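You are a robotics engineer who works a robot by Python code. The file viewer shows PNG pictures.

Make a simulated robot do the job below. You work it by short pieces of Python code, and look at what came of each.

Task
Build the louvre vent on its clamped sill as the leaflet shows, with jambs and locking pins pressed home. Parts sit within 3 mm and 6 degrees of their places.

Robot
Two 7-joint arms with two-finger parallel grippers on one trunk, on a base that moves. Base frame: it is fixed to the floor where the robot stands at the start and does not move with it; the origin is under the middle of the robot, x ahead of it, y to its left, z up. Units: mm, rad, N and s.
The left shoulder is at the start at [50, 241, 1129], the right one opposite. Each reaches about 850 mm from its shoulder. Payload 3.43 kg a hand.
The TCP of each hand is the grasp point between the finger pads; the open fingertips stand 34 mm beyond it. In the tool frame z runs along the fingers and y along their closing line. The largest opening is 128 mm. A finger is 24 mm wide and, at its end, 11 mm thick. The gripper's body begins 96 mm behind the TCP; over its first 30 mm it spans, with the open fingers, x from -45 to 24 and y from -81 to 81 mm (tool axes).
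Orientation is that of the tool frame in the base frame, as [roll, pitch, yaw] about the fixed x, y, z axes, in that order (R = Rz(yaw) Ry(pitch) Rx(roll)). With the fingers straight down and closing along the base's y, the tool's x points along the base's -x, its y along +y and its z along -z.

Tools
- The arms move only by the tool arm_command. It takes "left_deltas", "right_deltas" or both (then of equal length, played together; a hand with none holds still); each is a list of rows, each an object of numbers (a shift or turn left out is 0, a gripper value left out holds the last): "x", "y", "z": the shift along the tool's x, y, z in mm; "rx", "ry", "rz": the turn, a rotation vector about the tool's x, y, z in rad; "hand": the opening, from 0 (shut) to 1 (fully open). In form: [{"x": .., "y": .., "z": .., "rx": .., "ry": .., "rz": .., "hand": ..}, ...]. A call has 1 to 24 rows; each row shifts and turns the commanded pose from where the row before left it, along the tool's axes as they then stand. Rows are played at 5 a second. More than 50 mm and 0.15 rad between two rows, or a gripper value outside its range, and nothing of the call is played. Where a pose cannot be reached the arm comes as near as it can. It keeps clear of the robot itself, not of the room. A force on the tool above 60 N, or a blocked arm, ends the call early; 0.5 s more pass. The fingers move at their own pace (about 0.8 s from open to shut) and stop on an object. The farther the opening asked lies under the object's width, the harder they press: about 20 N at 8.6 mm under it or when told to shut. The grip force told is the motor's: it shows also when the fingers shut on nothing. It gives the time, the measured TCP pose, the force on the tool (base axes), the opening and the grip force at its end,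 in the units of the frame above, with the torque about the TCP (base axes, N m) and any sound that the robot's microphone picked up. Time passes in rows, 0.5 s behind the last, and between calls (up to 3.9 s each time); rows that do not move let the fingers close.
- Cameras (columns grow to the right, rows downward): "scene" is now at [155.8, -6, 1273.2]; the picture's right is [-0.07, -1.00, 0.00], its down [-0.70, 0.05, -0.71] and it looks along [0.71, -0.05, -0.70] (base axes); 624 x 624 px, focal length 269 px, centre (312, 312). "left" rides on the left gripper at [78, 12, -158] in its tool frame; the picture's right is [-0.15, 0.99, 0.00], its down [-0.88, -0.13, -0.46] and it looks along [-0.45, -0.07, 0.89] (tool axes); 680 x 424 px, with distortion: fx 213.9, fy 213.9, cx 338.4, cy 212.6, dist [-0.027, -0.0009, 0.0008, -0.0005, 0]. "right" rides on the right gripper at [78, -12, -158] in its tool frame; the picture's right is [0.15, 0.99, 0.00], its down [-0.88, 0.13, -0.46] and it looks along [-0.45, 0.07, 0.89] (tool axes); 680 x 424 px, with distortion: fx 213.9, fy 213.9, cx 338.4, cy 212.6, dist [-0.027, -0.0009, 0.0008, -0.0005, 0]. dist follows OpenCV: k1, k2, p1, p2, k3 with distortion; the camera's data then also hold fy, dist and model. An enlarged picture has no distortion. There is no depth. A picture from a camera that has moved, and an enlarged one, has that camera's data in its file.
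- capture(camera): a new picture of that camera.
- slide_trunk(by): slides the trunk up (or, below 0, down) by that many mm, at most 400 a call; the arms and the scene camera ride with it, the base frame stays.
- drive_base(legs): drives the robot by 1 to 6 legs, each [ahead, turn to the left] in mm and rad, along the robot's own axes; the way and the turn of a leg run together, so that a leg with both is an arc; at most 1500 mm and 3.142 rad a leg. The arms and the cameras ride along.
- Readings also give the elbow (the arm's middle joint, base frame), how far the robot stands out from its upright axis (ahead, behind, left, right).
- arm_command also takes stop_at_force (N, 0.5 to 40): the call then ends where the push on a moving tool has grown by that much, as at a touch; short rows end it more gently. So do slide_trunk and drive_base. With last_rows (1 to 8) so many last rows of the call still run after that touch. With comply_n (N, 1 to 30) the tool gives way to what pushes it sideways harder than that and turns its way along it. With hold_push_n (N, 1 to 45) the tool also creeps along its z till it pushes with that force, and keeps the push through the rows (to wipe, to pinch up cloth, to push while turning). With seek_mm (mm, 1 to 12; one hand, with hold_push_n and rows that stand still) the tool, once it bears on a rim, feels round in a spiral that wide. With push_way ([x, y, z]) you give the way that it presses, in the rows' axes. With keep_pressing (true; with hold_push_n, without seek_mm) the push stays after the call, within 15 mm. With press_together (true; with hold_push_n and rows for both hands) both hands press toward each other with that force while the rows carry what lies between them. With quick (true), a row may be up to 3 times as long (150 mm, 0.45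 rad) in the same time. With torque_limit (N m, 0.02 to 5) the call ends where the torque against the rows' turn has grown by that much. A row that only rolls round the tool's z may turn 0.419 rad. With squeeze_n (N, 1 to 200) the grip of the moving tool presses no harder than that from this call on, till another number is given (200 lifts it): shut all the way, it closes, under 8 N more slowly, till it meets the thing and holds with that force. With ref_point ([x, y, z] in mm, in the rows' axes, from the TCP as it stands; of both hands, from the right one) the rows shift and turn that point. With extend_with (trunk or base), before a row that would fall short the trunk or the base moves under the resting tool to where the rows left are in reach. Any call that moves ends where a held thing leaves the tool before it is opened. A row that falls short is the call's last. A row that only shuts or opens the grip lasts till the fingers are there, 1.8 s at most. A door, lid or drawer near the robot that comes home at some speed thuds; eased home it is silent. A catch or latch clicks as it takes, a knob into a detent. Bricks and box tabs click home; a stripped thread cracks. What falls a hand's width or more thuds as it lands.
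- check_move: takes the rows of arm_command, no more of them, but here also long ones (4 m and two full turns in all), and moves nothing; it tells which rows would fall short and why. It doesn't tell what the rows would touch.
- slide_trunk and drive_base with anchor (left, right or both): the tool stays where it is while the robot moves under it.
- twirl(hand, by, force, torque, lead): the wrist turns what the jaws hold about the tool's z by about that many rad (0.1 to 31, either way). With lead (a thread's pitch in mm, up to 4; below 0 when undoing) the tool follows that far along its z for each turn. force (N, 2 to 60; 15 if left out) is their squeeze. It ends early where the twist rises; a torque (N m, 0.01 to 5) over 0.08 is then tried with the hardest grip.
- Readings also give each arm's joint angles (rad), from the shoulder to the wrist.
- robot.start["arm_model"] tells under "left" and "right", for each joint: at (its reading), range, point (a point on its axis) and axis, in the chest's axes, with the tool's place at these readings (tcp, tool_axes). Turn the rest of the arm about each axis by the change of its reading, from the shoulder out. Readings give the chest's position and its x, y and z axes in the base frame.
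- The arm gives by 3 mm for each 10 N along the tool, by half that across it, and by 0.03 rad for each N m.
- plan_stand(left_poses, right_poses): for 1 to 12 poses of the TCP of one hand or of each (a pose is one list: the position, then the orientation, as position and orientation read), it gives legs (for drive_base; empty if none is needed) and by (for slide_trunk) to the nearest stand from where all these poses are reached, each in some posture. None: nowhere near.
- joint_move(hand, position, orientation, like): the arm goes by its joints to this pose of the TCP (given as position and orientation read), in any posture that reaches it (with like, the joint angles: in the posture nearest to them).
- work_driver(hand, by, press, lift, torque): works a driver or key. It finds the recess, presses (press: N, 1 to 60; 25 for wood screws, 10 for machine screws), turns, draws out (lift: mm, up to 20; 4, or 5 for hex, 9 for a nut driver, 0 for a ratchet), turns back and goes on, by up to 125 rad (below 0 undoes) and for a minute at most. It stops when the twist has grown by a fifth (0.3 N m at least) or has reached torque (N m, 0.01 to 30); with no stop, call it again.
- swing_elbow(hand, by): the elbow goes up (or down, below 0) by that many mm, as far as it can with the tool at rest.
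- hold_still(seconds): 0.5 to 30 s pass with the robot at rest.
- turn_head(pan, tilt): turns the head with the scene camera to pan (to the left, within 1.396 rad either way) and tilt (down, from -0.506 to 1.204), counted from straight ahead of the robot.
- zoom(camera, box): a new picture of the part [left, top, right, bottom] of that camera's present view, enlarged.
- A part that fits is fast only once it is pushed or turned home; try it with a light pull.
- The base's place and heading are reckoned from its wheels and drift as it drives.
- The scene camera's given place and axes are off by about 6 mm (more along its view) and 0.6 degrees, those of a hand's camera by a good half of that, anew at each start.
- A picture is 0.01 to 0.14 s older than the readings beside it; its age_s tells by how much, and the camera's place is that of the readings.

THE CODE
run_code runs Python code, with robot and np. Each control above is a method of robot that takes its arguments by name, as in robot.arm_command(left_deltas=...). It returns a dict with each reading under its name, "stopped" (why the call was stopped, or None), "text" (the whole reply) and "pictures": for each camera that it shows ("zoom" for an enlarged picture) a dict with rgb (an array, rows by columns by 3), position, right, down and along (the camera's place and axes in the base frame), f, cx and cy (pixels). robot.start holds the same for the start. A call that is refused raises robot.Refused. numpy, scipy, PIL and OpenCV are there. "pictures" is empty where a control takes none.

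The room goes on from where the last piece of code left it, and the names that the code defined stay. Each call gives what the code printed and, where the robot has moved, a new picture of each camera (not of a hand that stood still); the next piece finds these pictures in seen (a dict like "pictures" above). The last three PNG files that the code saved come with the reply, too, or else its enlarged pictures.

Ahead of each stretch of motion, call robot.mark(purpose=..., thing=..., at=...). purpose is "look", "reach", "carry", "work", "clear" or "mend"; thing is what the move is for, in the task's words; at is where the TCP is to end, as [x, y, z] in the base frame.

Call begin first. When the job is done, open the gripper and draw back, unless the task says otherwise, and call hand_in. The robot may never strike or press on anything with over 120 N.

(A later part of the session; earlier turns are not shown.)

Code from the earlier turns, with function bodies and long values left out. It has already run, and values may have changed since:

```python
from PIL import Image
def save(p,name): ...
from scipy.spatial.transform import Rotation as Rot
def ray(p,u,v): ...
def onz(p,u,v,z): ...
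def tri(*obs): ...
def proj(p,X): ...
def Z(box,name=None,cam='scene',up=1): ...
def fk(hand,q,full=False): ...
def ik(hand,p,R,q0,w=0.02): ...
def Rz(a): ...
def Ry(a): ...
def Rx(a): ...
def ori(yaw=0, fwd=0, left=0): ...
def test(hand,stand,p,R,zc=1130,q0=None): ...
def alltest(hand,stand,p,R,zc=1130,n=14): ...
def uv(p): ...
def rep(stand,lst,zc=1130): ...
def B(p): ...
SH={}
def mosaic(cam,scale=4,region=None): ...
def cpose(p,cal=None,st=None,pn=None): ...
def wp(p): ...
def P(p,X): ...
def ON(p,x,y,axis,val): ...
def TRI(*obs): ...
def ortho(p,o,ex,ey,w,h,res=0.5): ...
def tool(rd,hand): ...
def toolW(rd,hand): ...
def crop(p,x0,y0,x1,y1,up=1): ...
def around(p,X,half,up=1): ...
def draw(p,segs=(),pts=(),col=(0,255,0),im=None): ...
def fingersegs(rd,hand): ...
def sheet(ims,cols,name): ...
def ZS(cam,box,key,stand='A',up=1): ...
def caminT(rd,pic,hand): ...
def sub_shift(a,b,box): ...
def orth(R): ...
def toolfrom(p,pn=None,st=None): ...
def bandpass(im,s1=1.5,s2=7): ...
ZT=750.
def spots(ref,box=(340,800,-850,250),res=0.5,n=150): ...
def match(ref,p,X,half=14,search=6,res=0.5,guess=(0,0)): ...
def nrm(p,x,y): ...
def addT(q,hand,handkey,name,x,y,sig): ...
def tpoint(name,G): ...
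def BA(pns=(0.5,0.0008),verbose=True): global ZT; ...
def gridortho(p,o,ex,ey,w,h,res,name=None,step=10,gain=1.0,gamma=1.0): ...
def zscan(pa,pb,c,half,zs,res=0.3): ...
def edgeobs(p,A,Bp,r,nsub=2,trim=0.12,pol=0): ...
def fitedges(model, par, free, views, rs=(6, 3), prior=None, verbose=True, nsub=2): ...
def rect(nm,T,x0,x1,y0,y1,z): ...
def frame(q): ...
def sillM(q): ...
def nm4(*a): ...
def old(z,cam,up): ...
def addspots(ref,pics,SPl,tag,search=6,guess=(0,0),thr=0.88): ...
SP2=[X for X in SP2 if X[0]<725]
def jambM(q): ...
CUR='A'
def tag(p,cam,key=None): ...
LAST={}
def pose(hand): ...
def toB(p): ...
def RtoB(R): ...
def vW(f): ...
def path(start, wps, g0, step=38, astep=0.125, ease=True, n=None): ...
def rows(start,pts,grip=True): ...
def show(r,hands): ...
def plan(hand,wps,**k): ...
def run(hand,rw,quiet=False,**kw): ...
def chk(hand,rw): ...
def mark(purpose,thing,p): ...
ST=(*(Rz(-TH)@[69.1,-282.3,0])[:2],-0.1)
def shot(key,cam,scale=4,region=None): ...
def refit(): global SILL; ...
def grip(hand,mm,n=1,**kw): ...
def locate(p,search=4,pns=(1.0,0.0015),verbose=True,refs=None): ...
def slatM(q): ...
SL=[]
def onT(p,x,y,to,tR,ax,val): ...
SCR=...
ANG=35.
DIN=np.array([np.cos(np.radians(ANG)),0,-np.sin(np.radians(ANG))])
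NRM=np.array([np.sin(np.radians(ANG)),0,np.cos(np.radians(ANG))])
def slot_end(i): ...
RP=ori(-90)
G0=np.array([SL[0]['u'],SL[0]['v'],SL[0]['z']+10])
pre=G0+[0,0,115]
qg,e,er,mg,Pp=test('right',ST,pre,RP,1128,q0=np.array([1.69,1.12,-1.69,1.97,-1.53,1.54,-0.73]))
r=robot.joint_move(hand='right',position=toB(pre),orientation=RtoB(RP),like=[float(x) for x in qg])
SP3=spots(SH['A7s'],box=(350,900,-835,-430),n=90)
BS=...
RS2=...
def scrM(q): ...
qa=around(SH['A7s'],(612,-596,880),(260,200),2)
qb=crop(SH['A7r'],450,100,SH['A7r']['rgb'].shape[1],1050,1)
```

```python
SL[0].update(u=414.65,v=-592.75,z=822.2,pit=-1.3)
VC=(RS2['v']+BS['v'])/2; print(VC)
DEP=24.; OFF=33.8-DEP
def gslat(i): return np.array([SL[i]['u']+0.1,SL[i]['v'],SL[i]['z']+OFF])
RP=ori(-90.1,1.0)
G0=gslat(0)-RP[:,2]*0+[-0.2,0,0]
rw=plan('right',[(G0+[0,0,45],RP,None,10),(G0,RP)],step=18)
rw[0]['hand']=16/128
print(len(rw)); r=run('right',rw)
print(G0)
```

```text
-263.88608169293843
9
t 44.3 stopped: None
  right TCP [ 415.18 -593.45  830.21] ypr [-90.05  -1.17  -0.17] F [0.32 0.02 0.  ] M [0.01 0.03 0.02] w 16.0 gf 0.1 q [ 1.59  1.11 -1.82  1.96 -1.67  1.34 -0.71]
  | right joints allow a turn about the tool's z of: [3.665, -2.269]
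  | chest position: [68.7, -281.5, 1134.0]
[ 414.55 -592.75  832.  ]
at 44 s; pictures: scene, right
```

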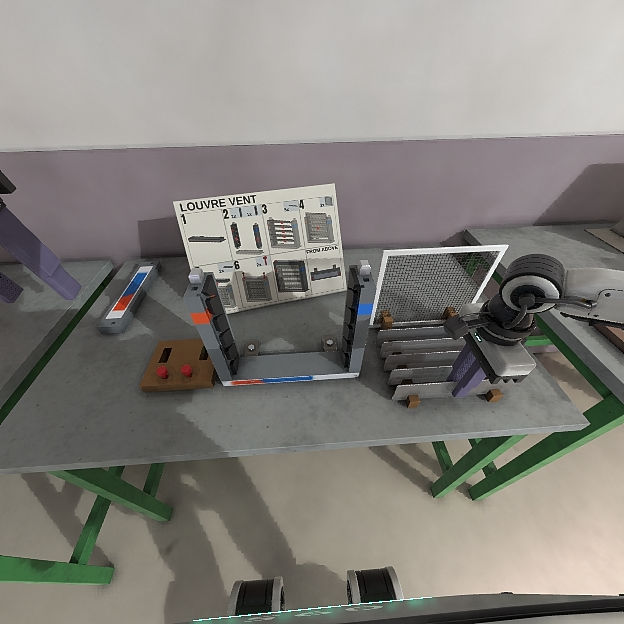

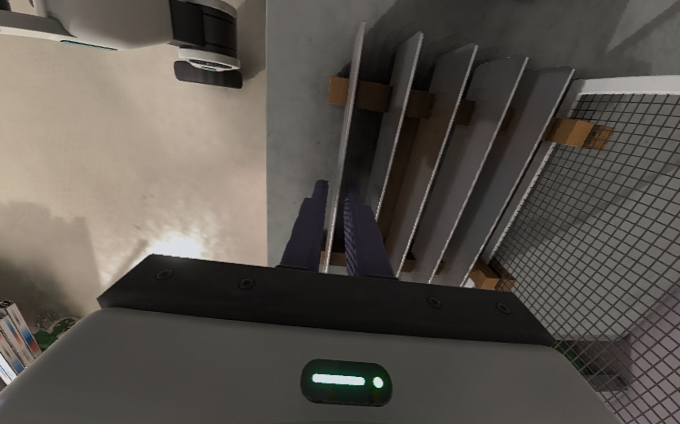

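```python
def boxpts(x0,x1,y0,y1,z0,z1,d=8):
    xs,ys,zs=[np.linspace(a,b,max(2,int((b-a)/d)+2)) for a,b in ((x0,x1),(y0,y1),(z0,z1))]
    G=np.stack(np.meshgrid(xs,ys,zs,indexing='ij'),-1); m=np.ones(G.shape[:3],bool); m[1:-1,1:-1,1:-1]=False; return G[m]
def handpts(hand,w):
    s=12 if hand=='left' else -12; h=w/2
    return dict(fing=np.vstack([boxpts(-12,12,h,h+11,0,34,5),boxpts(-12,12,-h-11,-h,0,34,5),boxpts(-13,13,h,h+17,-96,0),boxpts(-13,13,-h-17,-h,-96,0)]),
      body=boxpts(-45,26,-66,66,-150,-96),wrist=boxpts(-45,45,-45,45,-280,-150,12),cam=boxpts(50,112,s-26,s+26,-200,-148))
OB={}
def setob(nslat_from,slats_in=0,screen=True):
    OB.clear()
    OB.update(table=(335,1000,-850,320,700,ZT),sill=(475,560,-414,-114,ZT,787),red=(476,541.4,-139,-114,786,1018),blue=(476,541.4,-413.5,-388.7,786,1018),
      redt=(511,535,-135.5,-118,1018,1040),bluet=(511,535,-410,-392.5,1018,1040),rackL=(397,640,-519,-496,ZT,788),rackR=(397,640,-690,-666,ZT,788),
      block=(475,600,-95,56,ZT,786),pins=(483,503,-55,15,786,812),leaflet=(740,900,-440,-30,ZT,1030))
    if screen: OB['screen']=(610,620,-722,-463,ZT,1000)
    for i in range(nslat_from,5): OB['slat%d'%i]=(SL[i]['u']-1,SL[i]['u']+3,-717,-468.5,ZT,822.3)
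def clear(st,pts,hand,w,held=None,skip=(),thr=25,first=0,last=None):
    HP=handpts(hand,w); 
    if held is not None: HP['held']=held
    seq=[(st[0],st[1])]+[(a[0],a[1]) for a in pts]; best={}
    for j in range(first,(len(seq)-1) if last is None else last):
        for t in (0.25,.5,.75,1):
            p=seq[j][0]*(1-t)+seq[j+1][0]*t; R=Rot.from_rotvec(t*Rot.from_matrix(seq[j+1][1]@seq[j][1].T).as_rotvec()).as_matrix()@seq[j][1]
            for hn,X in HP.items():
                Y=X@R.T+p
                for on,b in OB.items():
                    if (hn,on) in skip: continue
                    lo=np.array(b[0::2]);hi=np.array(b[1::2]); d=np.maximum(lo-Y,Y-hi); dist=(np.linalg.norm(np.maximum(d,0),axis=1)+np.minimum(d.max(1),0)).min()
                    if dist<best.get((hn,on),(1e9,))[0]: best[hn,on]=(dist,j)
    print('clear:',{'%s/%s'%k:(round(float(v[0]),1),v[1]) for k,v in best.items() if v[0]<thr})
r=grip('right',0)
p,R=pose('right')
top_t=R.T@(np.array([SL[0]['u'],SL[0]['v'],SL[0]['z']])-p); print('slat top in tool',top_t)
RI=ori(-90,55)
def slot_end(i): return np.array([533.6,VC,822.3+44*i-35.2*np.tan(np.radians(ANG))])
def carry_wps(i,p,R,top_t,back=82):
    lead=np.array([top_t[0],0,top_t[2]+60.5]); pre=slot_end(i)-DIN*back-RI@lead
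    return pre,lead
pre,lead=carry_wps(0,p,R,top_t); print(pre)
wps=[(p+[-1,0,72],R,None,30),(np.array([398,-490,pre[2]+28]),ori(-90,26),None,60),(pre+[-6,-45,8],ori(-90,52),None,30),(pre,RI)]
st=(p,R); pts=path(st,wps,0,step=36); setob(1)
held=boxpts(top_t[0]-124,top_t[0]+124,-1,1,top_t[2],top_t[2]+60.5,5)
clear(st,pts,'right',2,held,first=2); rw=rows(st,pts,False); chk('right',rw); print(np.array([a[0] for a in pts]).T.round())
```

```text
t 45.1 stopped: None
  right TCP [ 415.19 -593.44  830.21] ypr [-90.03  -1.17  -0.17] F [ 0.85  0.51 -0.2 ] M [0.01 0.01 0.03] w 1.3 gf 19.8 q [ 1.59  1.11 -1.82  1.96 -1.67  1.34 -0.71]
  | right joints allow a turn about the tool's z of: [3.665, -2.269]
  | chest position: [68.6, -281.5, 1134.0]
slat top in tool [ 0.71 -0.7   8.  ]
[ 410.32 -264.6   883.97]
clear: {'held/red': (9.0, 13), 'held/blue': (9.0, 13), 'held/rackL': (17.9, 2), 'held/rackR': (18.4, 2)}
14 rows: every row is in reach
[[ 415.  415.  413.  408.  404.  401.  400.  400.  401.  403.  404.  407.  409.  410.]
 [-593. -593. -583. -555. -527. -495. -461. -427. -393. -360. -326. -293. -272. -265.]
 [ 842.  867.  898.  906.  908.  909.  908.  905.  901.  898.  894.  889.  885.  884.]]
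at 45 s; pictures: scene, right
```

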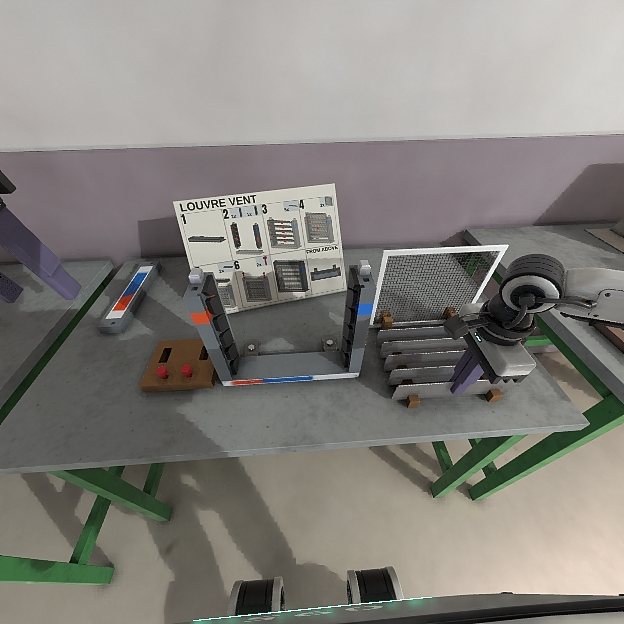

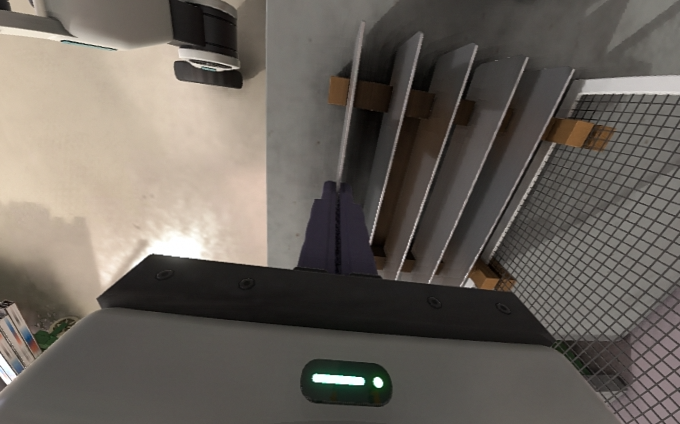

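```python
mark('carry','slat',slot_end(0)-RI@lead)
r=run('right',rw); print(pre)
```

```text
t 48.4 stopped: None
  right TCP [ 410.07 -263.65  883.71] ypr [-90.01 -54.71   0.19] F [-0.34  0.7  -0.7 ] M [ 0.    0.01 -0.03] w 1.3 gf 20.4 q [ 1.68 -0.08 -2.06  2.1  -2.48  1.73  0.76]
  | right joints allow a turn about the tool's z of: [2.618, -1.222]
  | chest position: [69.3, -281.4, 1139.7]
[ 410.32 -264.6   883.97]
at 48 s; pictures: scene, right
```

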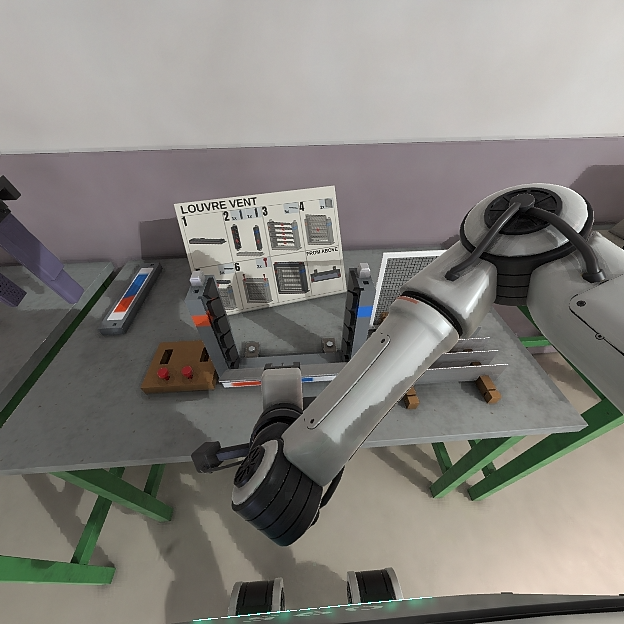

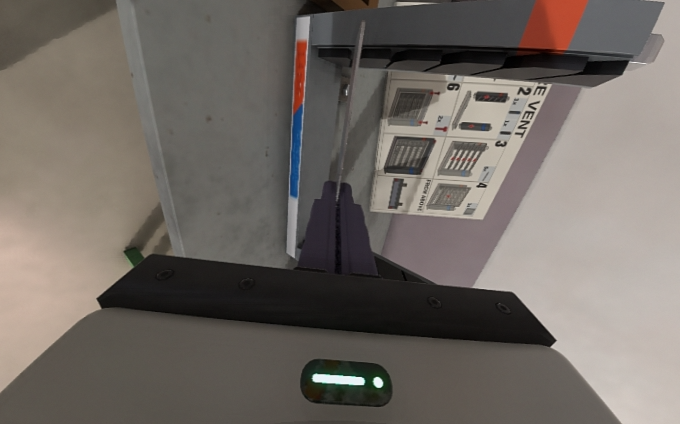

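```python
shot('A8s','scene',5,(190,310,400,420)); shot('A8r','right',4,(130,0,620,260)); shot('A8l','left',5,(110,115,320,235))
for k in ('A8s','A8r','A8l'): locate(SH[k])
def heldslat(to,tR,top_t):
    o=to+tR@np.array([top_t[0],0,top_t[2]]); Rs=np.stack([tR[:,1],tR[:,0],-tR[:,2]],1)
    y,pit,rol=Rot.from_matrix(Rs).as_euler('ZYX',degrees=True)
    return dict(u=o[0],v=o[1],z=o[2],yaw=y,pit=pit,rol=rol,t=2,L=247.8,H=60.5,c=3)
to,tR=toolfrom(SH['A8r']); HS=heldslat(to,tR,top_t); print(to,{k:round(v,2) for k,v in HS.items()})
def slotsegs():
    S=[]
    for v in (RS2['v']-20.35,BS['v']+20.35):
        for i in range(5):
            e=slot_end(i); e[1]=v
            for s in (-1.7,1.7): S.append((e+NRM*s,e+NRM*s-DIN*43))
    return S
segs=list(slatM(HS).values()); js=list(jambM(RS2).values())+list(jambM(BS).values())
def dr(q): return draw(q,js+slotsegs(),col=(255,255,0),im=draw(q,segs))
qr=around(SH['A8r'],(470,-145,845),(200,130),2.8)
sheet([qr['rgb'],dr(qr)],1,'z1.png')
qs=around(SH['A8s'],(470,-264,845),(420,130),1.5); sheet([qs['rgb'],dr(qs)],1,'z2.png')
ql=around(SH['A8l'],(470,-264,845),(330,150),1.8); sheet([ql['rgb'],dr(ql)],1,'z3.png')
```

```text
A8s 9 spots, pn [ 0.04  0.14 -0.05] [ 0.25  0.22 -0.1 ] med res 0.04
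A8r 16 spots, pn [-0.48 -0.35  1.4 ] [-0.72 -0.55 -0.58] med res 0.05
A8l 10 spots, pn [0.37 0.65 0.48] [-0.42 -0.06  1.01] med res 0.12
[ 409.51 -264.02  885.22] {'u': np.float64(416.04), 'v': np.float64(-263.3), 'z': np.float64(880.61), 'yaw': np.float64(-0.26), 'pit': np.float64(-54.73), 'rol': np.float64(0.26), 't': 2, 'L': 247.8, 'H': 60.5, 'c': 3}
at 48 s; pictures: z1.png, z2.png, z3.png
```

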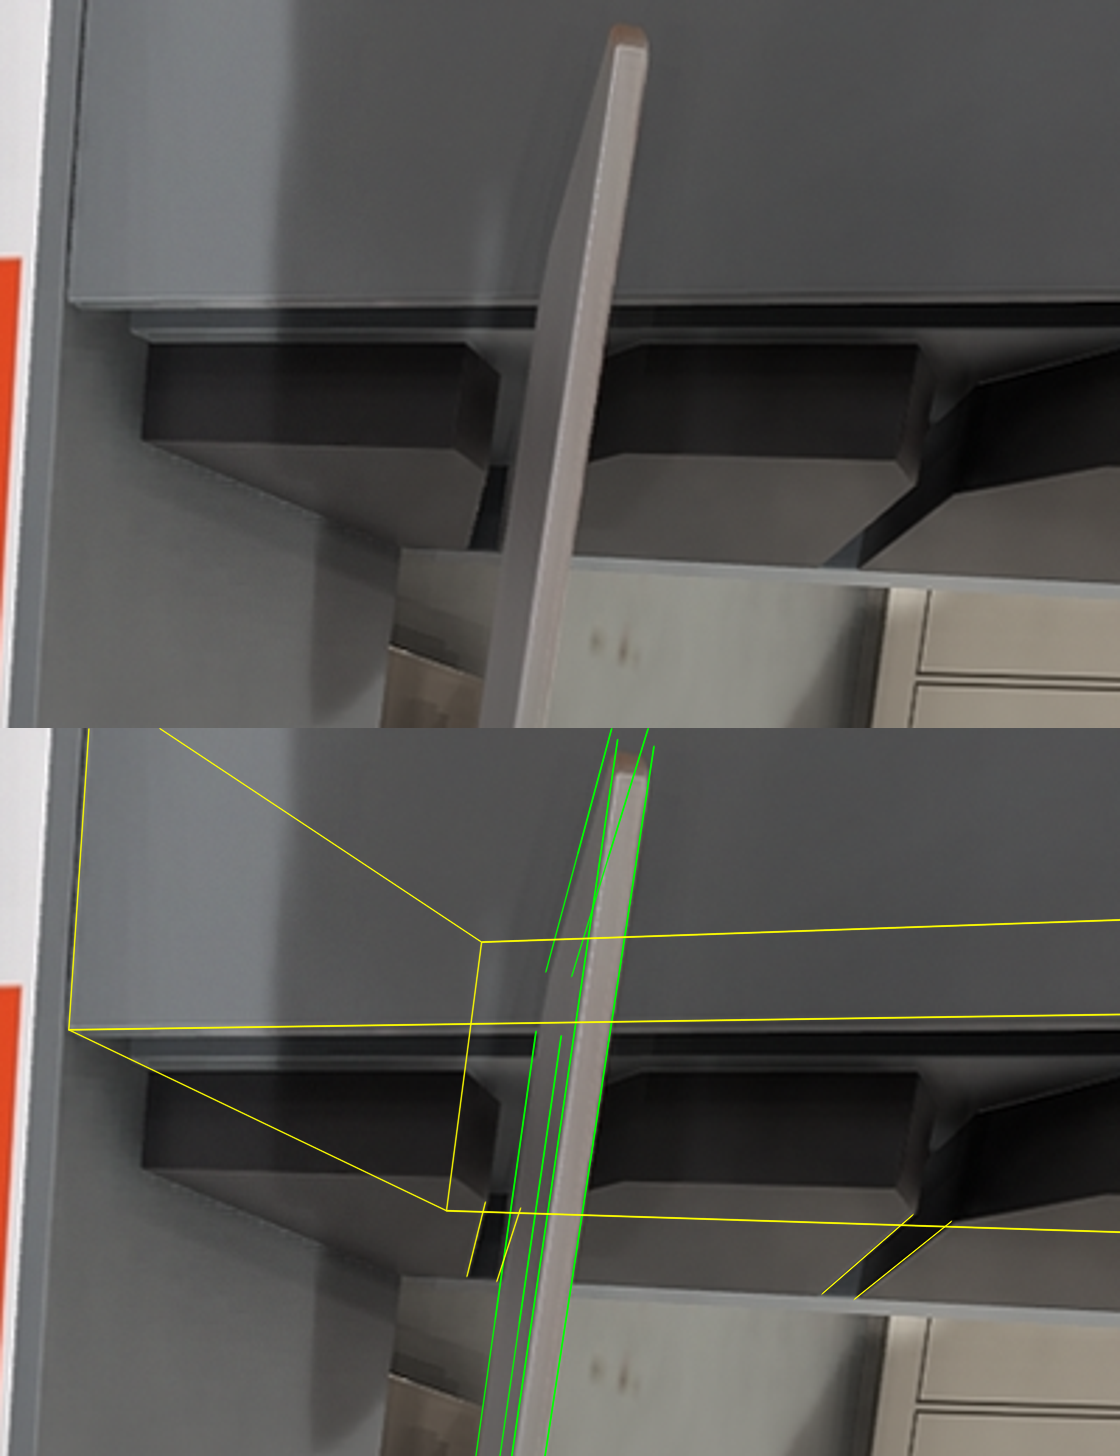

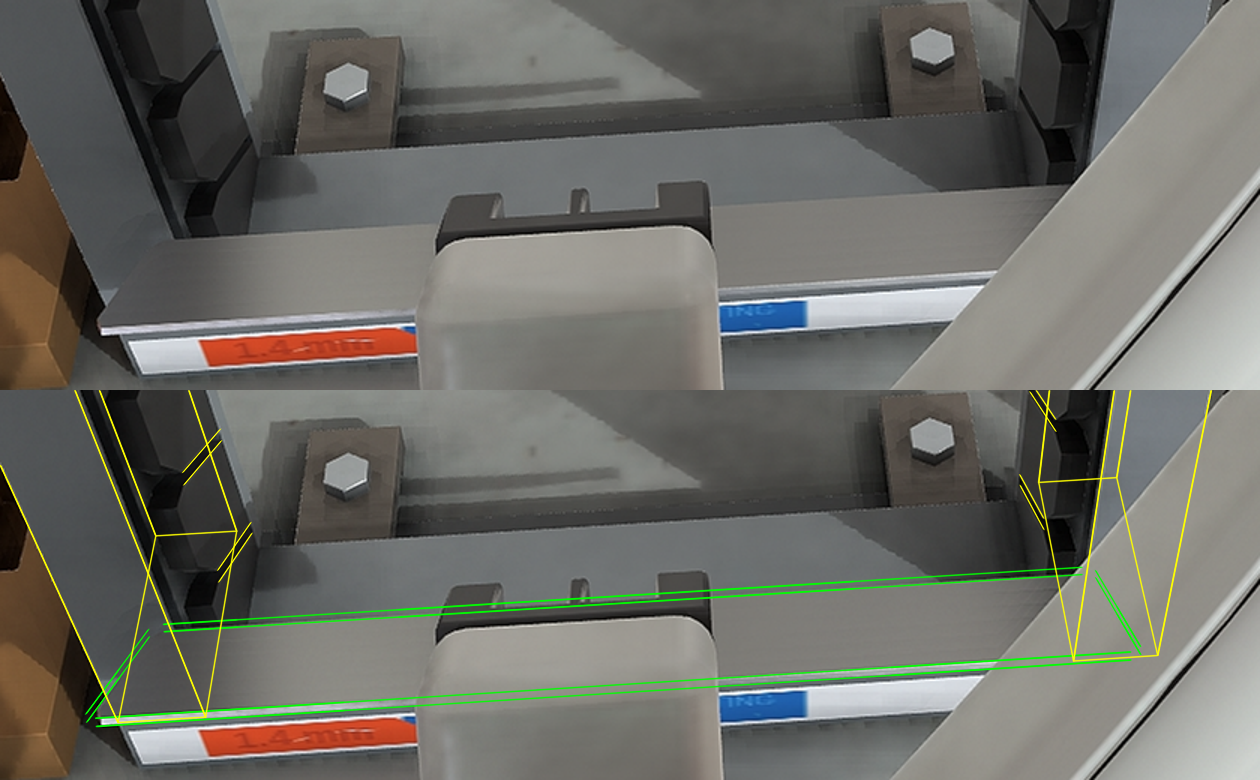

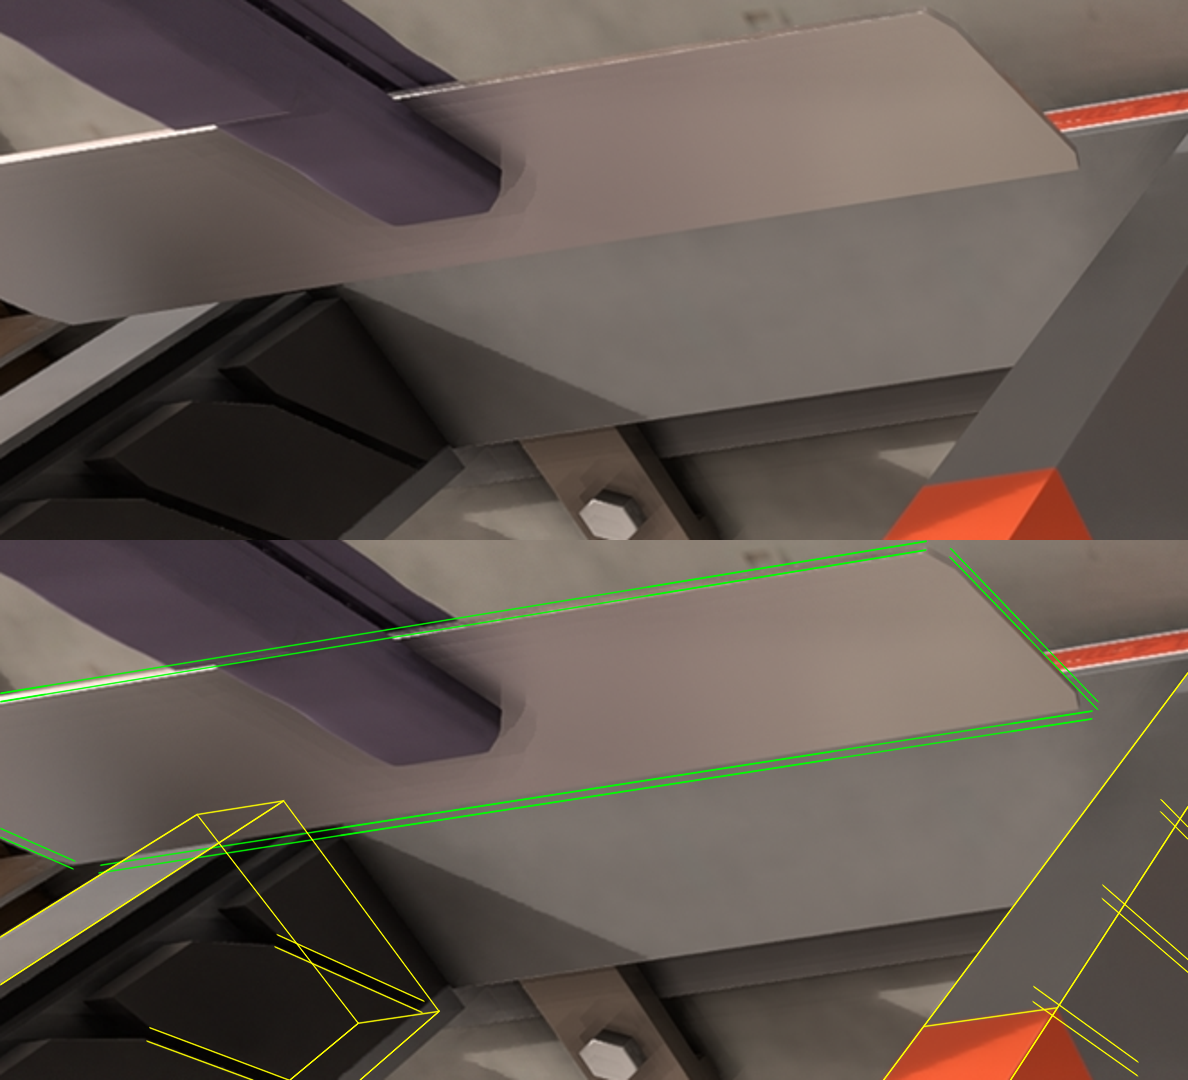

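```python
def slatM(q):
    T=frame(q); t,L,H,c=q['t']/2,q['L']/2,q['H'],q['c']; M={}
    for a,x in (('n',-t),('f',t)):
        for b,z in (('t',0),('b',-H)):
            M[b+a]=(T(x,-L+c,z),T(x,L-c,z)); M[b+a+'l']=(T(x,L-70,z),T(x,L-c,z)); M[b+a+'r']=(T(x,-L+c,z),T(x,-L+70,z))
            M[b+a+'L']=(T(x,25,z),T(x,L-c,z)); M[b+a+'R']=(T(x,-90,z),T(x,-50,z)); M[b+a+'m']=(T(x,-60,z),T(x,60,z))
        M['l'+a]=(T(x,L,-c),T(x,L,-H+c)); M['r'+a]=(T(x,-L,-c),T(x,-L,-H+c)); M['r'+a+'u']=(T(x,-L,-c),T(x,-L,-H/2)); M['l'+a+'u']=(T(x,L,-c),T(x,L,-H/2))
    return M
H0=dict(HS); H0['v']-=1.5; H0['H']=59.5
H1=fitedges(slatM,H0,['u','v','z','yaw','pit','rol','H','L'],[(SH['A8r'],['tnL','tfL','bnL','ln']),(SH['A8s'],['tnl','tnR','bfl','bfR','lf']),(SH['A8l'],['bfL','bfR','bfr','tfl','ln','rf'])],rs=(4,2.5,2),prior=dict(yaw=.5,pit=1,rol=.5,H=1.5,L=.4))
segs=list(slatM(H1).values())
def slat_report(q,i):
    T=frame(q); e=slot_end(i)
    for nm,y in (('L',q['L']/2),('R',-q['L']/2)):
        a,b=T(0,y,-q['H']),T(0,y,0)
        print(nm,'lead: along %.1f normal %.2f v %.2f | trail: along %.1f normal %.2f v %.2f'%((a-e)@DIN,(a-e)@NRM,a[1],(b-e)@DIN,(b-e)@NRM,b[1]))
    print('faces',RS2['v']-12.4,BS['v']+12.4)
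slat_report(H1,0)
sheet([dr(qr)[:400],dr(around(SH['A8s'],(440,-145,865),(200,70),2.8)),dr(around(SH['A8l'],(440,-145,865),(200,70),2.8))],1,'z1.png')
```

```text
u 413.38±0.33, v -265.54±0.33, z 882.13±0.34, yaw -0.51±0.12, pit -54.83±0.15, rol 0.70±0.23, H 59.47±0.47, L 247.62±0.40 | n 27 med 0.07
   out: []
L lead: along -88.1 normal 0.71 v -141.44 | trail: along -147.5 normal 0.88 v -141.74
R lead: along -86.9 normal -0.56 v -389.06 | trail: along -146.3 normal -0.39 v -389.35
faces -139.05958292429304 -388.7125804615839
at 48 s; pictures: z1.png
```

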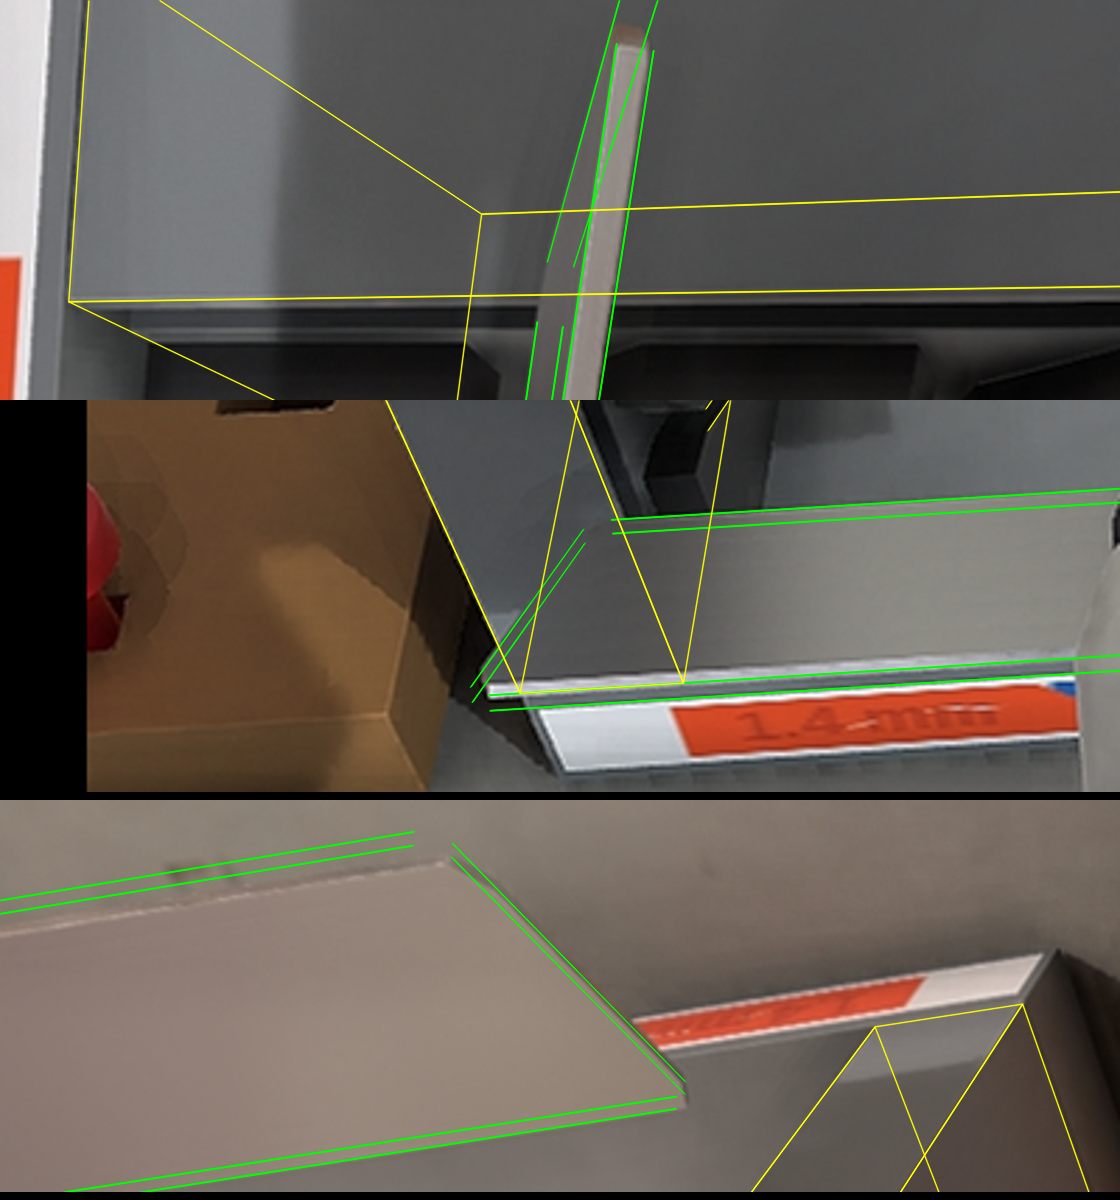

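```python
H0=dict(HS); H0['v']-=1.8; H0['H']=57
H1=fitedges(slatM,H0,['u','v','z','yaw','pit','rol','H','L'],[(SH['A8r'],['tnL','tfL','bnL','ln']),(SH['A8s'],['tnl','tfl','bfl','bfR','lf']),(SH['A8l'],['bfL','bfR','bfr','tfl','ln','rf'])],rs=(2,1.5),prior=dict(yaw=.5,pit=1,rol=.5,H=1.5,L=.4))
segs=list(slatM(H1).values()); slat_report(H1,0)
sheet([dr(qr)[:400],dr(around(SH['A8s'],(440,-145,865),(200,70),2.8)),dr(around(SH['A8l'],(440,-145,865),(200,70),2.8))],1,'z1.png')
```

```text
u 415.97±0.22, v -265.50±0.31, z 880.48±0.28, yaw -0.54±0.12, pit -54.64±0.16, rol 0.67±0.23, H 56.50±0.38, L 247.64±0.40 | n 29 med 0.07
   out: []
L lead: along -87.9 normal 0.70 v -141.46 | trail: along -144.4 normal 1.05 v -141.69
R lead: along -86.9 normal -0.65 v -389.09 | trail: along -143.4 normal -0.30 v -389.32
faces -139.05958292429304 -388.7125804615839
at 48 s; pictures: z1.png
```

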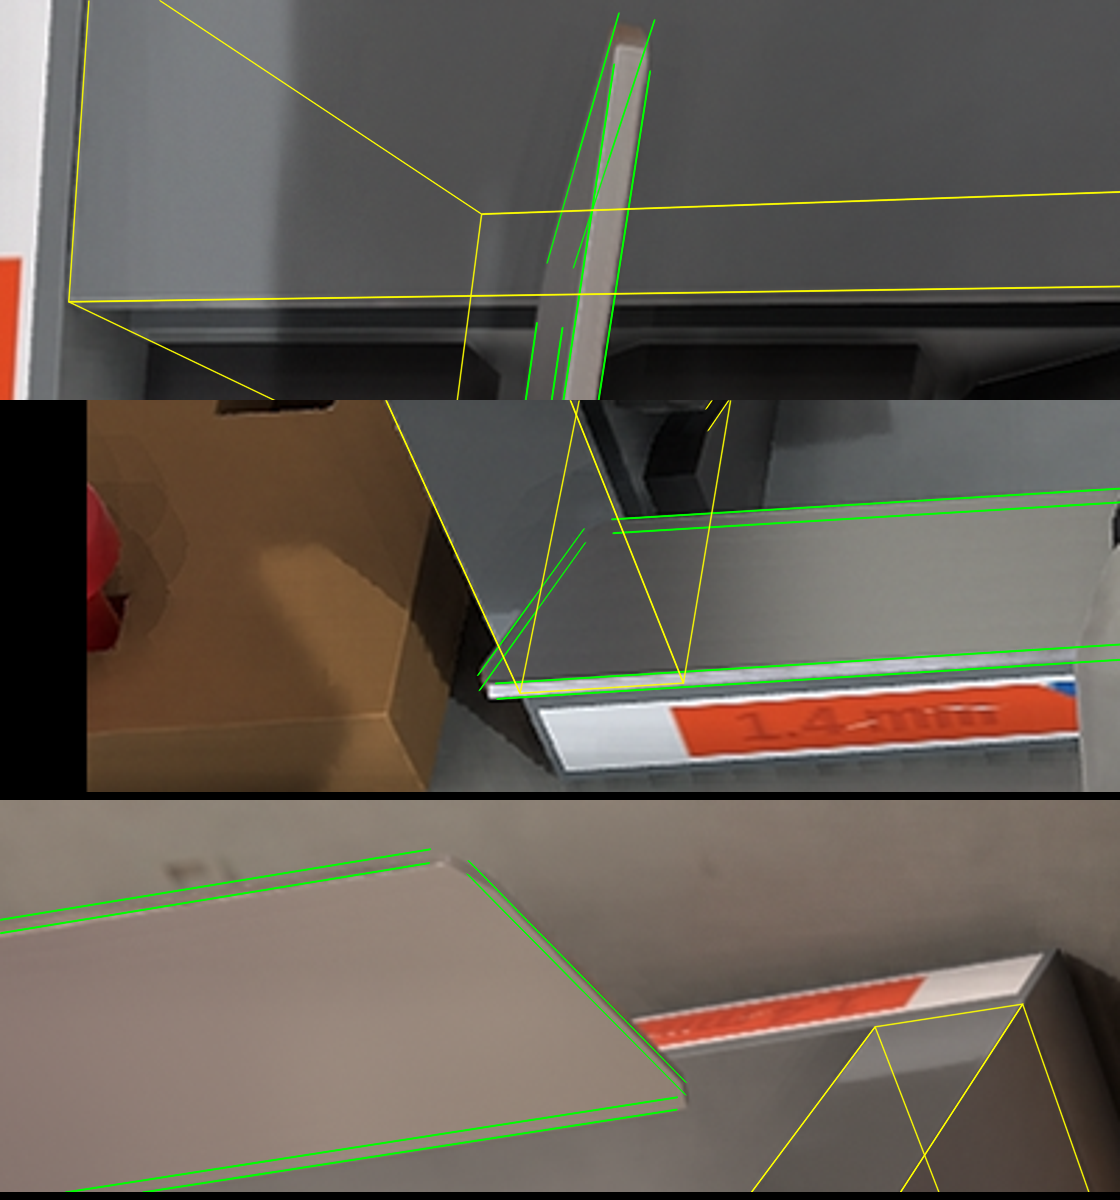

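```python
SH_H=56.5
def Rof(q): return Rz(q.get('yaw',0))@Ry(q.get('pit',0))@Rx(q.get('rol',0))
def slat_tool(i,along,q,to,tR):
    Rt=Ry(-(90-ANG)); ot=slot_end(i)+DIN*(along-q['H']); D=Rt@Rof(q).T
    return ot+D@(to-np.array([q['u'],q['v'],q['z']])),D@tR
def insert(i,q,to,tR,force=7,over=3):
    e=slot_end(i); a0=(frame(q)(0,0,-q['H'])-e)@DIN
    a=[a0+5,-77,-72]+list(np.arange(-67,over,4.8))+[over]
    pts=[(*slat_tool(i,x,q,to,tR),0) for x in a]
    # blend the correction over the first two rows
    p1,R1=slat_tool(i,a0,q,to,tR); pts[0]=(pts[0][0]+.4*(to-p1),Rot.from_rotvec(.6*Rot.from_matrix(R1@tR.T).as_rotvec()).as_matrix()@tR,0)
    p0=pose('right')[0]
    r=run('right',rows((to,tR),pts,False),stop_at_force=force)
    d=pose('right')[0]-p0; print('lead along %.1f, normal shift %.1f, v shift %.1f'%(a0+d@DIN,d@NRM,d[1]),'F along %.1f'%(vW(r['right_force'])@DIN))
    return r
r=insert(0,H1,to,tR)
```

```text
t 53.1 stopped: stopped in row 19 (right hand): the force on the tool changed by as much as was asked; the commanded pose now lies on the row's line, as far along as the tool got
  right TCP [ 480.62 -262.83  833.85] ypr [-89.8  -55.15   0.01] F [-2.96 -1.11 -0.1 ] M [0.09 0.04 0.04] w 1.3 gf 19.8 q [ 1.6  -0.05 -2.18  1.85 -2.6   1.5   0.68]
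  | right joints allow a turn about the tool's z of: [2.618, -1.222]
  | chest position: [69.1, -281.6, 1139.7]
  | stopped in row 19 (right hand): the force on the tool changed by as much as was asked; the commanded pose now lies on the row's line, as far along as the tool got
lead along -1.0, normal shift -0.4, v shift 0.8 F along -2.4
at 53 s; pictures: scene, right
```

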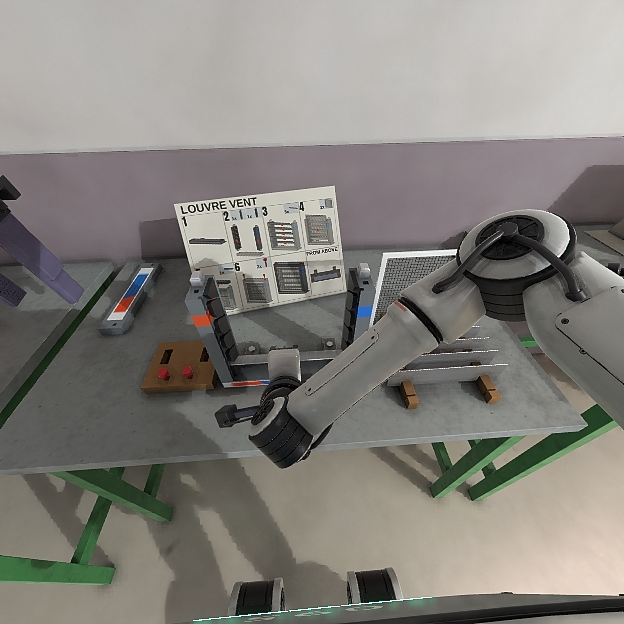

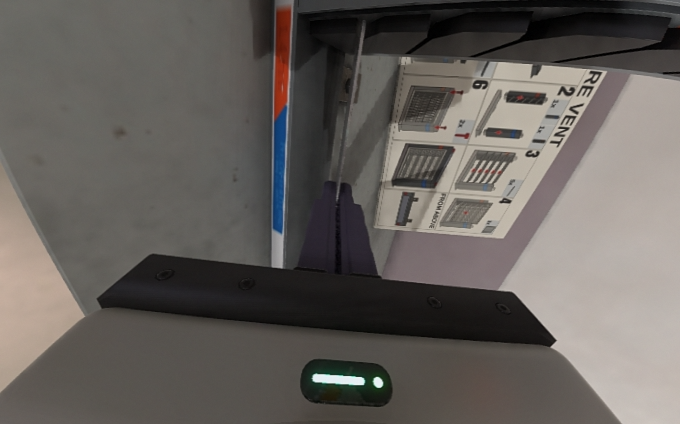

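```python
def placed(i):
    o=slot_end(i)-DIN*SH_H; return dict(u=o[0],v=o[1],z=o[2],yaw=0,pit=-55,rol=0,t=2,L=247.7,H=SH_H,c=2)
def quick(cam,X,half,key='tmp',up=1):
    # one sharp zoom around a bench point
    b=tag(robot.capture(camera=cam)['pictures'][cam],cam,key); c=P(b,X)[0]; W,H=(624,624) if cam=='scene' else (680,424); hx=half*W/H
    x=np.clip(c[0],hx,W-hx); y=np.clip(c[1],half,H-half)
    return ZS(cam,[x-hx,y-half,x+hx,y+half],key,CUR,up)
segs=list(slatM(placed(0)).values())
a=quick('left',(505,-385,815),36); b=quick('right',(495,-145,825),36); c=quick('scene',(500,-145,825),52)
sheet([a['rgb'],draw(a,segs),b['rgb'],draw(b,segs)],2,'z1.png')
def return_wps(i,p,R):
    G=gslat(i)+[-0.2,0,0]; z=max(p[2]+40,905)
    return G,[(p-DIN*62,R,None,30),(np.array([400,-470,(z+905)/2]),ori(-90,25),None,70),(G+[0,0,62],RP,None,34),(G,RP)]
p,R=pose('right'); G,wps=return_wps(1,p,R); pts=path((p,R),wps,0,step=42); setob(1)
clear((p,R),pts,'right',16); rw=rows((p,R),pts,False); chk('right',rw); print(np.array([a[0] for a in pts]).T.round())
```

```text
clear: {'fing/sill': (13.8, 0), 'fing/slat1': (5.0, 12), 'fing/slat2': (14.1, 12)}
13 rows: every row is in reach
[[ 469.  444.  425.  420.  414.  408.  408.  414.  426.  441.  450.  451.  451.]
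 [-263. -264. -294. -335. -375. -415. -456. -496. -533. -569. -592. -593. -593.]
 [ 842.  859.  875.  882.  889.  895.  900.  901.  899.  895.  867.  841.  832.]]
at 53 s; pictures: scene, z1.png
```

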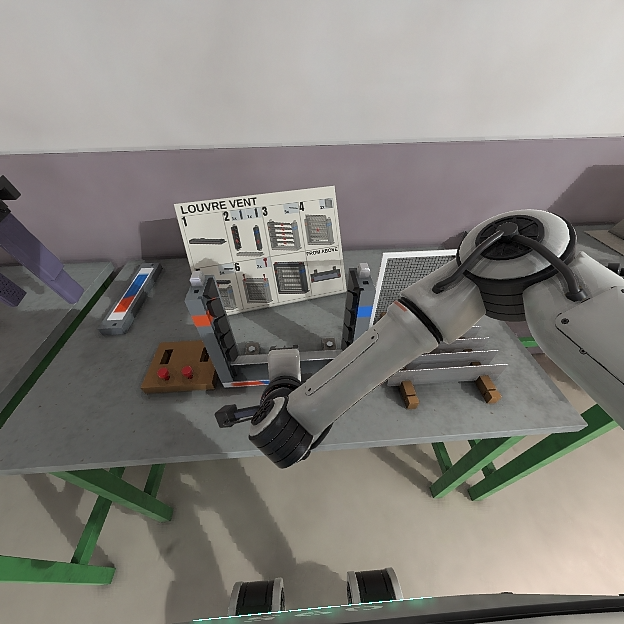

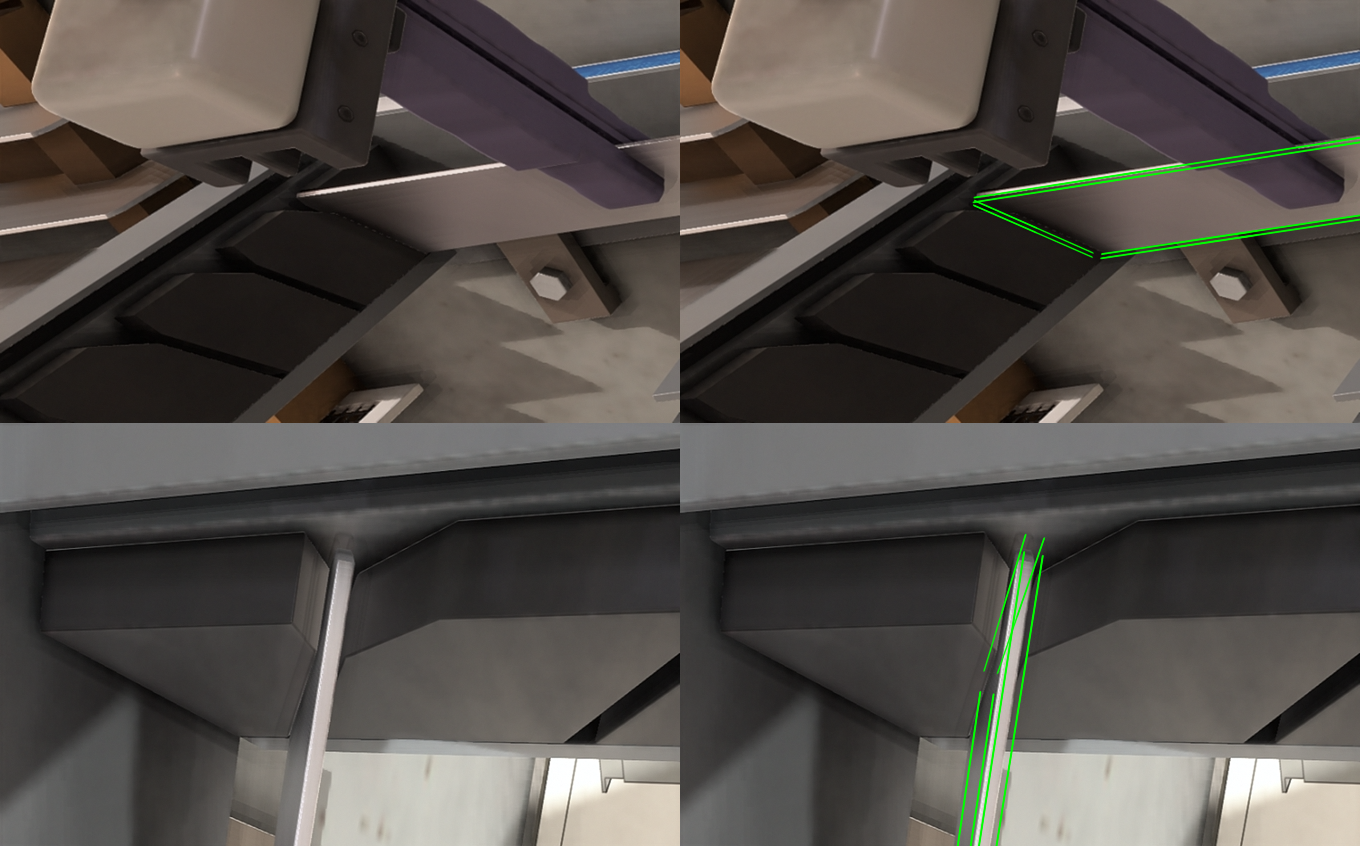

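```python
def return_wps(i,p,R,G=None,RG=None):
    G=gslat(i)+[-0.2,0,0] if G is None else G; RG=RP if RG is None else RG
    mid=np.array([400 if i<3 else 408,-480,max(915,(p[2]+36+915)/2)])
    return G,[(p-DIN*62,R,None,30),(mid,ori(-90,25),None,70),(G-RG[:,2]*78,RG,None,30),(G,RG)]
def next_slat(i,G=None,RG=None,go=True):
    p,R=pose('right')
    if go:
        mark('clear','slat',p-DIN*62)
        run('right',[{'hand':18/128}],quiet=True); p,R=pose('right')
    G,wps=return_wps(i,p,R,G,RG); pts=path((p,R),wps,0,step=42); setob(i)
    clear((p,R),pts,'right',18); rw=rows((p,R),pts,False); chk('right',rw)
    if go:
        mark('reach','slat',G); r=run('right',rw); print('aim',G)
    else: print(np.array([a[0] for a in pts]).T.round())
next_slat(1)
```

```text
clear: {'fing/sill': (13.3, 0), 'fing/blue': (24.4, 4), 'fing/slat1': (6.0, 13), 'fing/slat2': (13.5, 13)}
14 rows: every row is in reach
t 57.1 stopped: None
  right TCP [ 450.56 -592.23  834.34] ypr [-90.12  -1.08  -0.28] F [-0.29 -0.34  0.3 ] M [ 0.01 -0.01  0.  ] w 18.2 gf 0.1 q [ 1.87  0.96 -2.16  1.82 -1.5   1.19 -0.77]
  | right joints allow a turn about the tool's z of: [3.84, -2.094]
  | chest position: [68.2, -282.3, 1130.5]
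aim [ 450.57 -592.75  831.86]
at 57 s; pictures: scene, right
```

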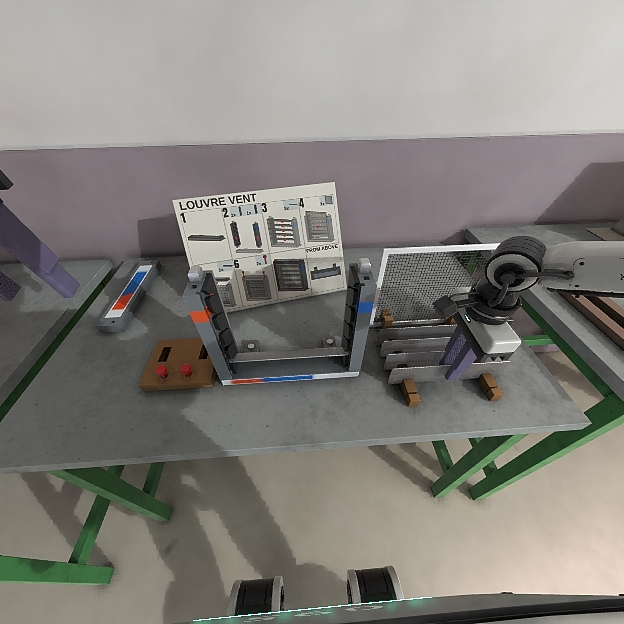

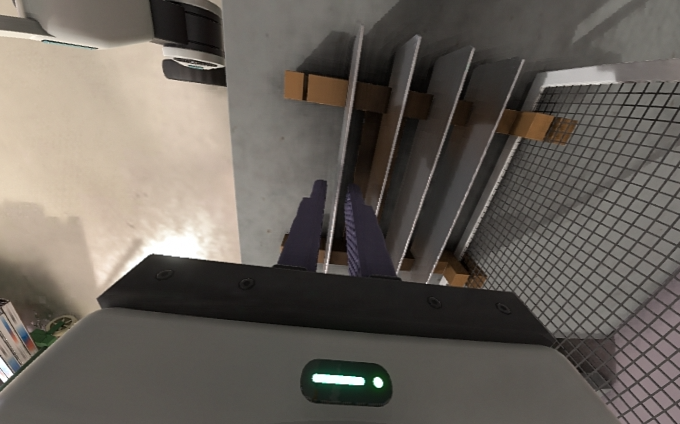

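```python
c=quick('scene',(500,-264,830),70,up=1.5); Image.fromarray(draw(c,slatM(placed(0)).values())[250:750]).save('z1.png')
b=quick('right',(430,-508,787),36); gridortho(b,(395,-490,787),(1,0,0),(0,-1,0),70,36,0.08,'z2.png',step=5)
def slat_carry_plan(i,p,R,top_t,RG=None,lift=50):
    lead=np.array([top_t[0],0,top_t[2]+SH_H]); pre=slot_end(i)-DIN*84-RI@lead
    up=-R[:,2]
    a=p+up*lift; zmid=max(pre[2]+10,905)
    if i<=1: wps=[(p+up*72,R,None,36)]
    else: wps=[(a,R,None,20),(np.array([p[0]-(p[0]-400)*.62,p[1]+18,a[2]+(zmid-a[2])*.55]),ori(-90,12),None,60)]
    wps+=[(np.array([398,-490,zmid]),ori(-90,28),None,60),(pre+[-7,-45,6],ori(-90,52),None,30),(pre,RI)]
    pts=path((p,R),wps,0,step=36); setob(i+1)
    held=boxpts(top_t[0]-124,top_t[0]+124,-1,1,top_t[2],top_t[2]+SH_H,5)
    clear((p,R),pts,'right',2,held,first=2); rw=rows((p,R),pts,False); chk('right',rw); print(np.array([a[0] for a in pts]).T.round())
    return rw,pre,slot_end(i)-RI@lead
p,R=pose('right'); top_t=R.T@(np.array([SL[1]['u'],SL[1]['v'],SL[1]['z']])-p); print(top_t)
rw,pre,fin=slat_carry_plan(1,p,R,top_t)
```

```text
[-0.46 -0.12 12.28]
clear: {'held/red': (10.7, 13), 'held/blue': (10.7, 13), 'held/rackL': (22.6, 2), 'held/rackR': (23.4, 2)}
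14 rows: every row is in reach
[[ 450.  450.  444.  431.  418.  407.  401.  399.  400.  400.  401.  404.  407.  408.]
 [-592. -592. -581. -556. -529. -499. -465. -431. -396. -361. -327. -292. -271. -263.]
 [ 846.  872.  903.  918.  926.  933.  937.  938.  937.  936.  936.  933.  930.  929.]]
at 57 s; pictures: scene, z1.png, z2.png
```

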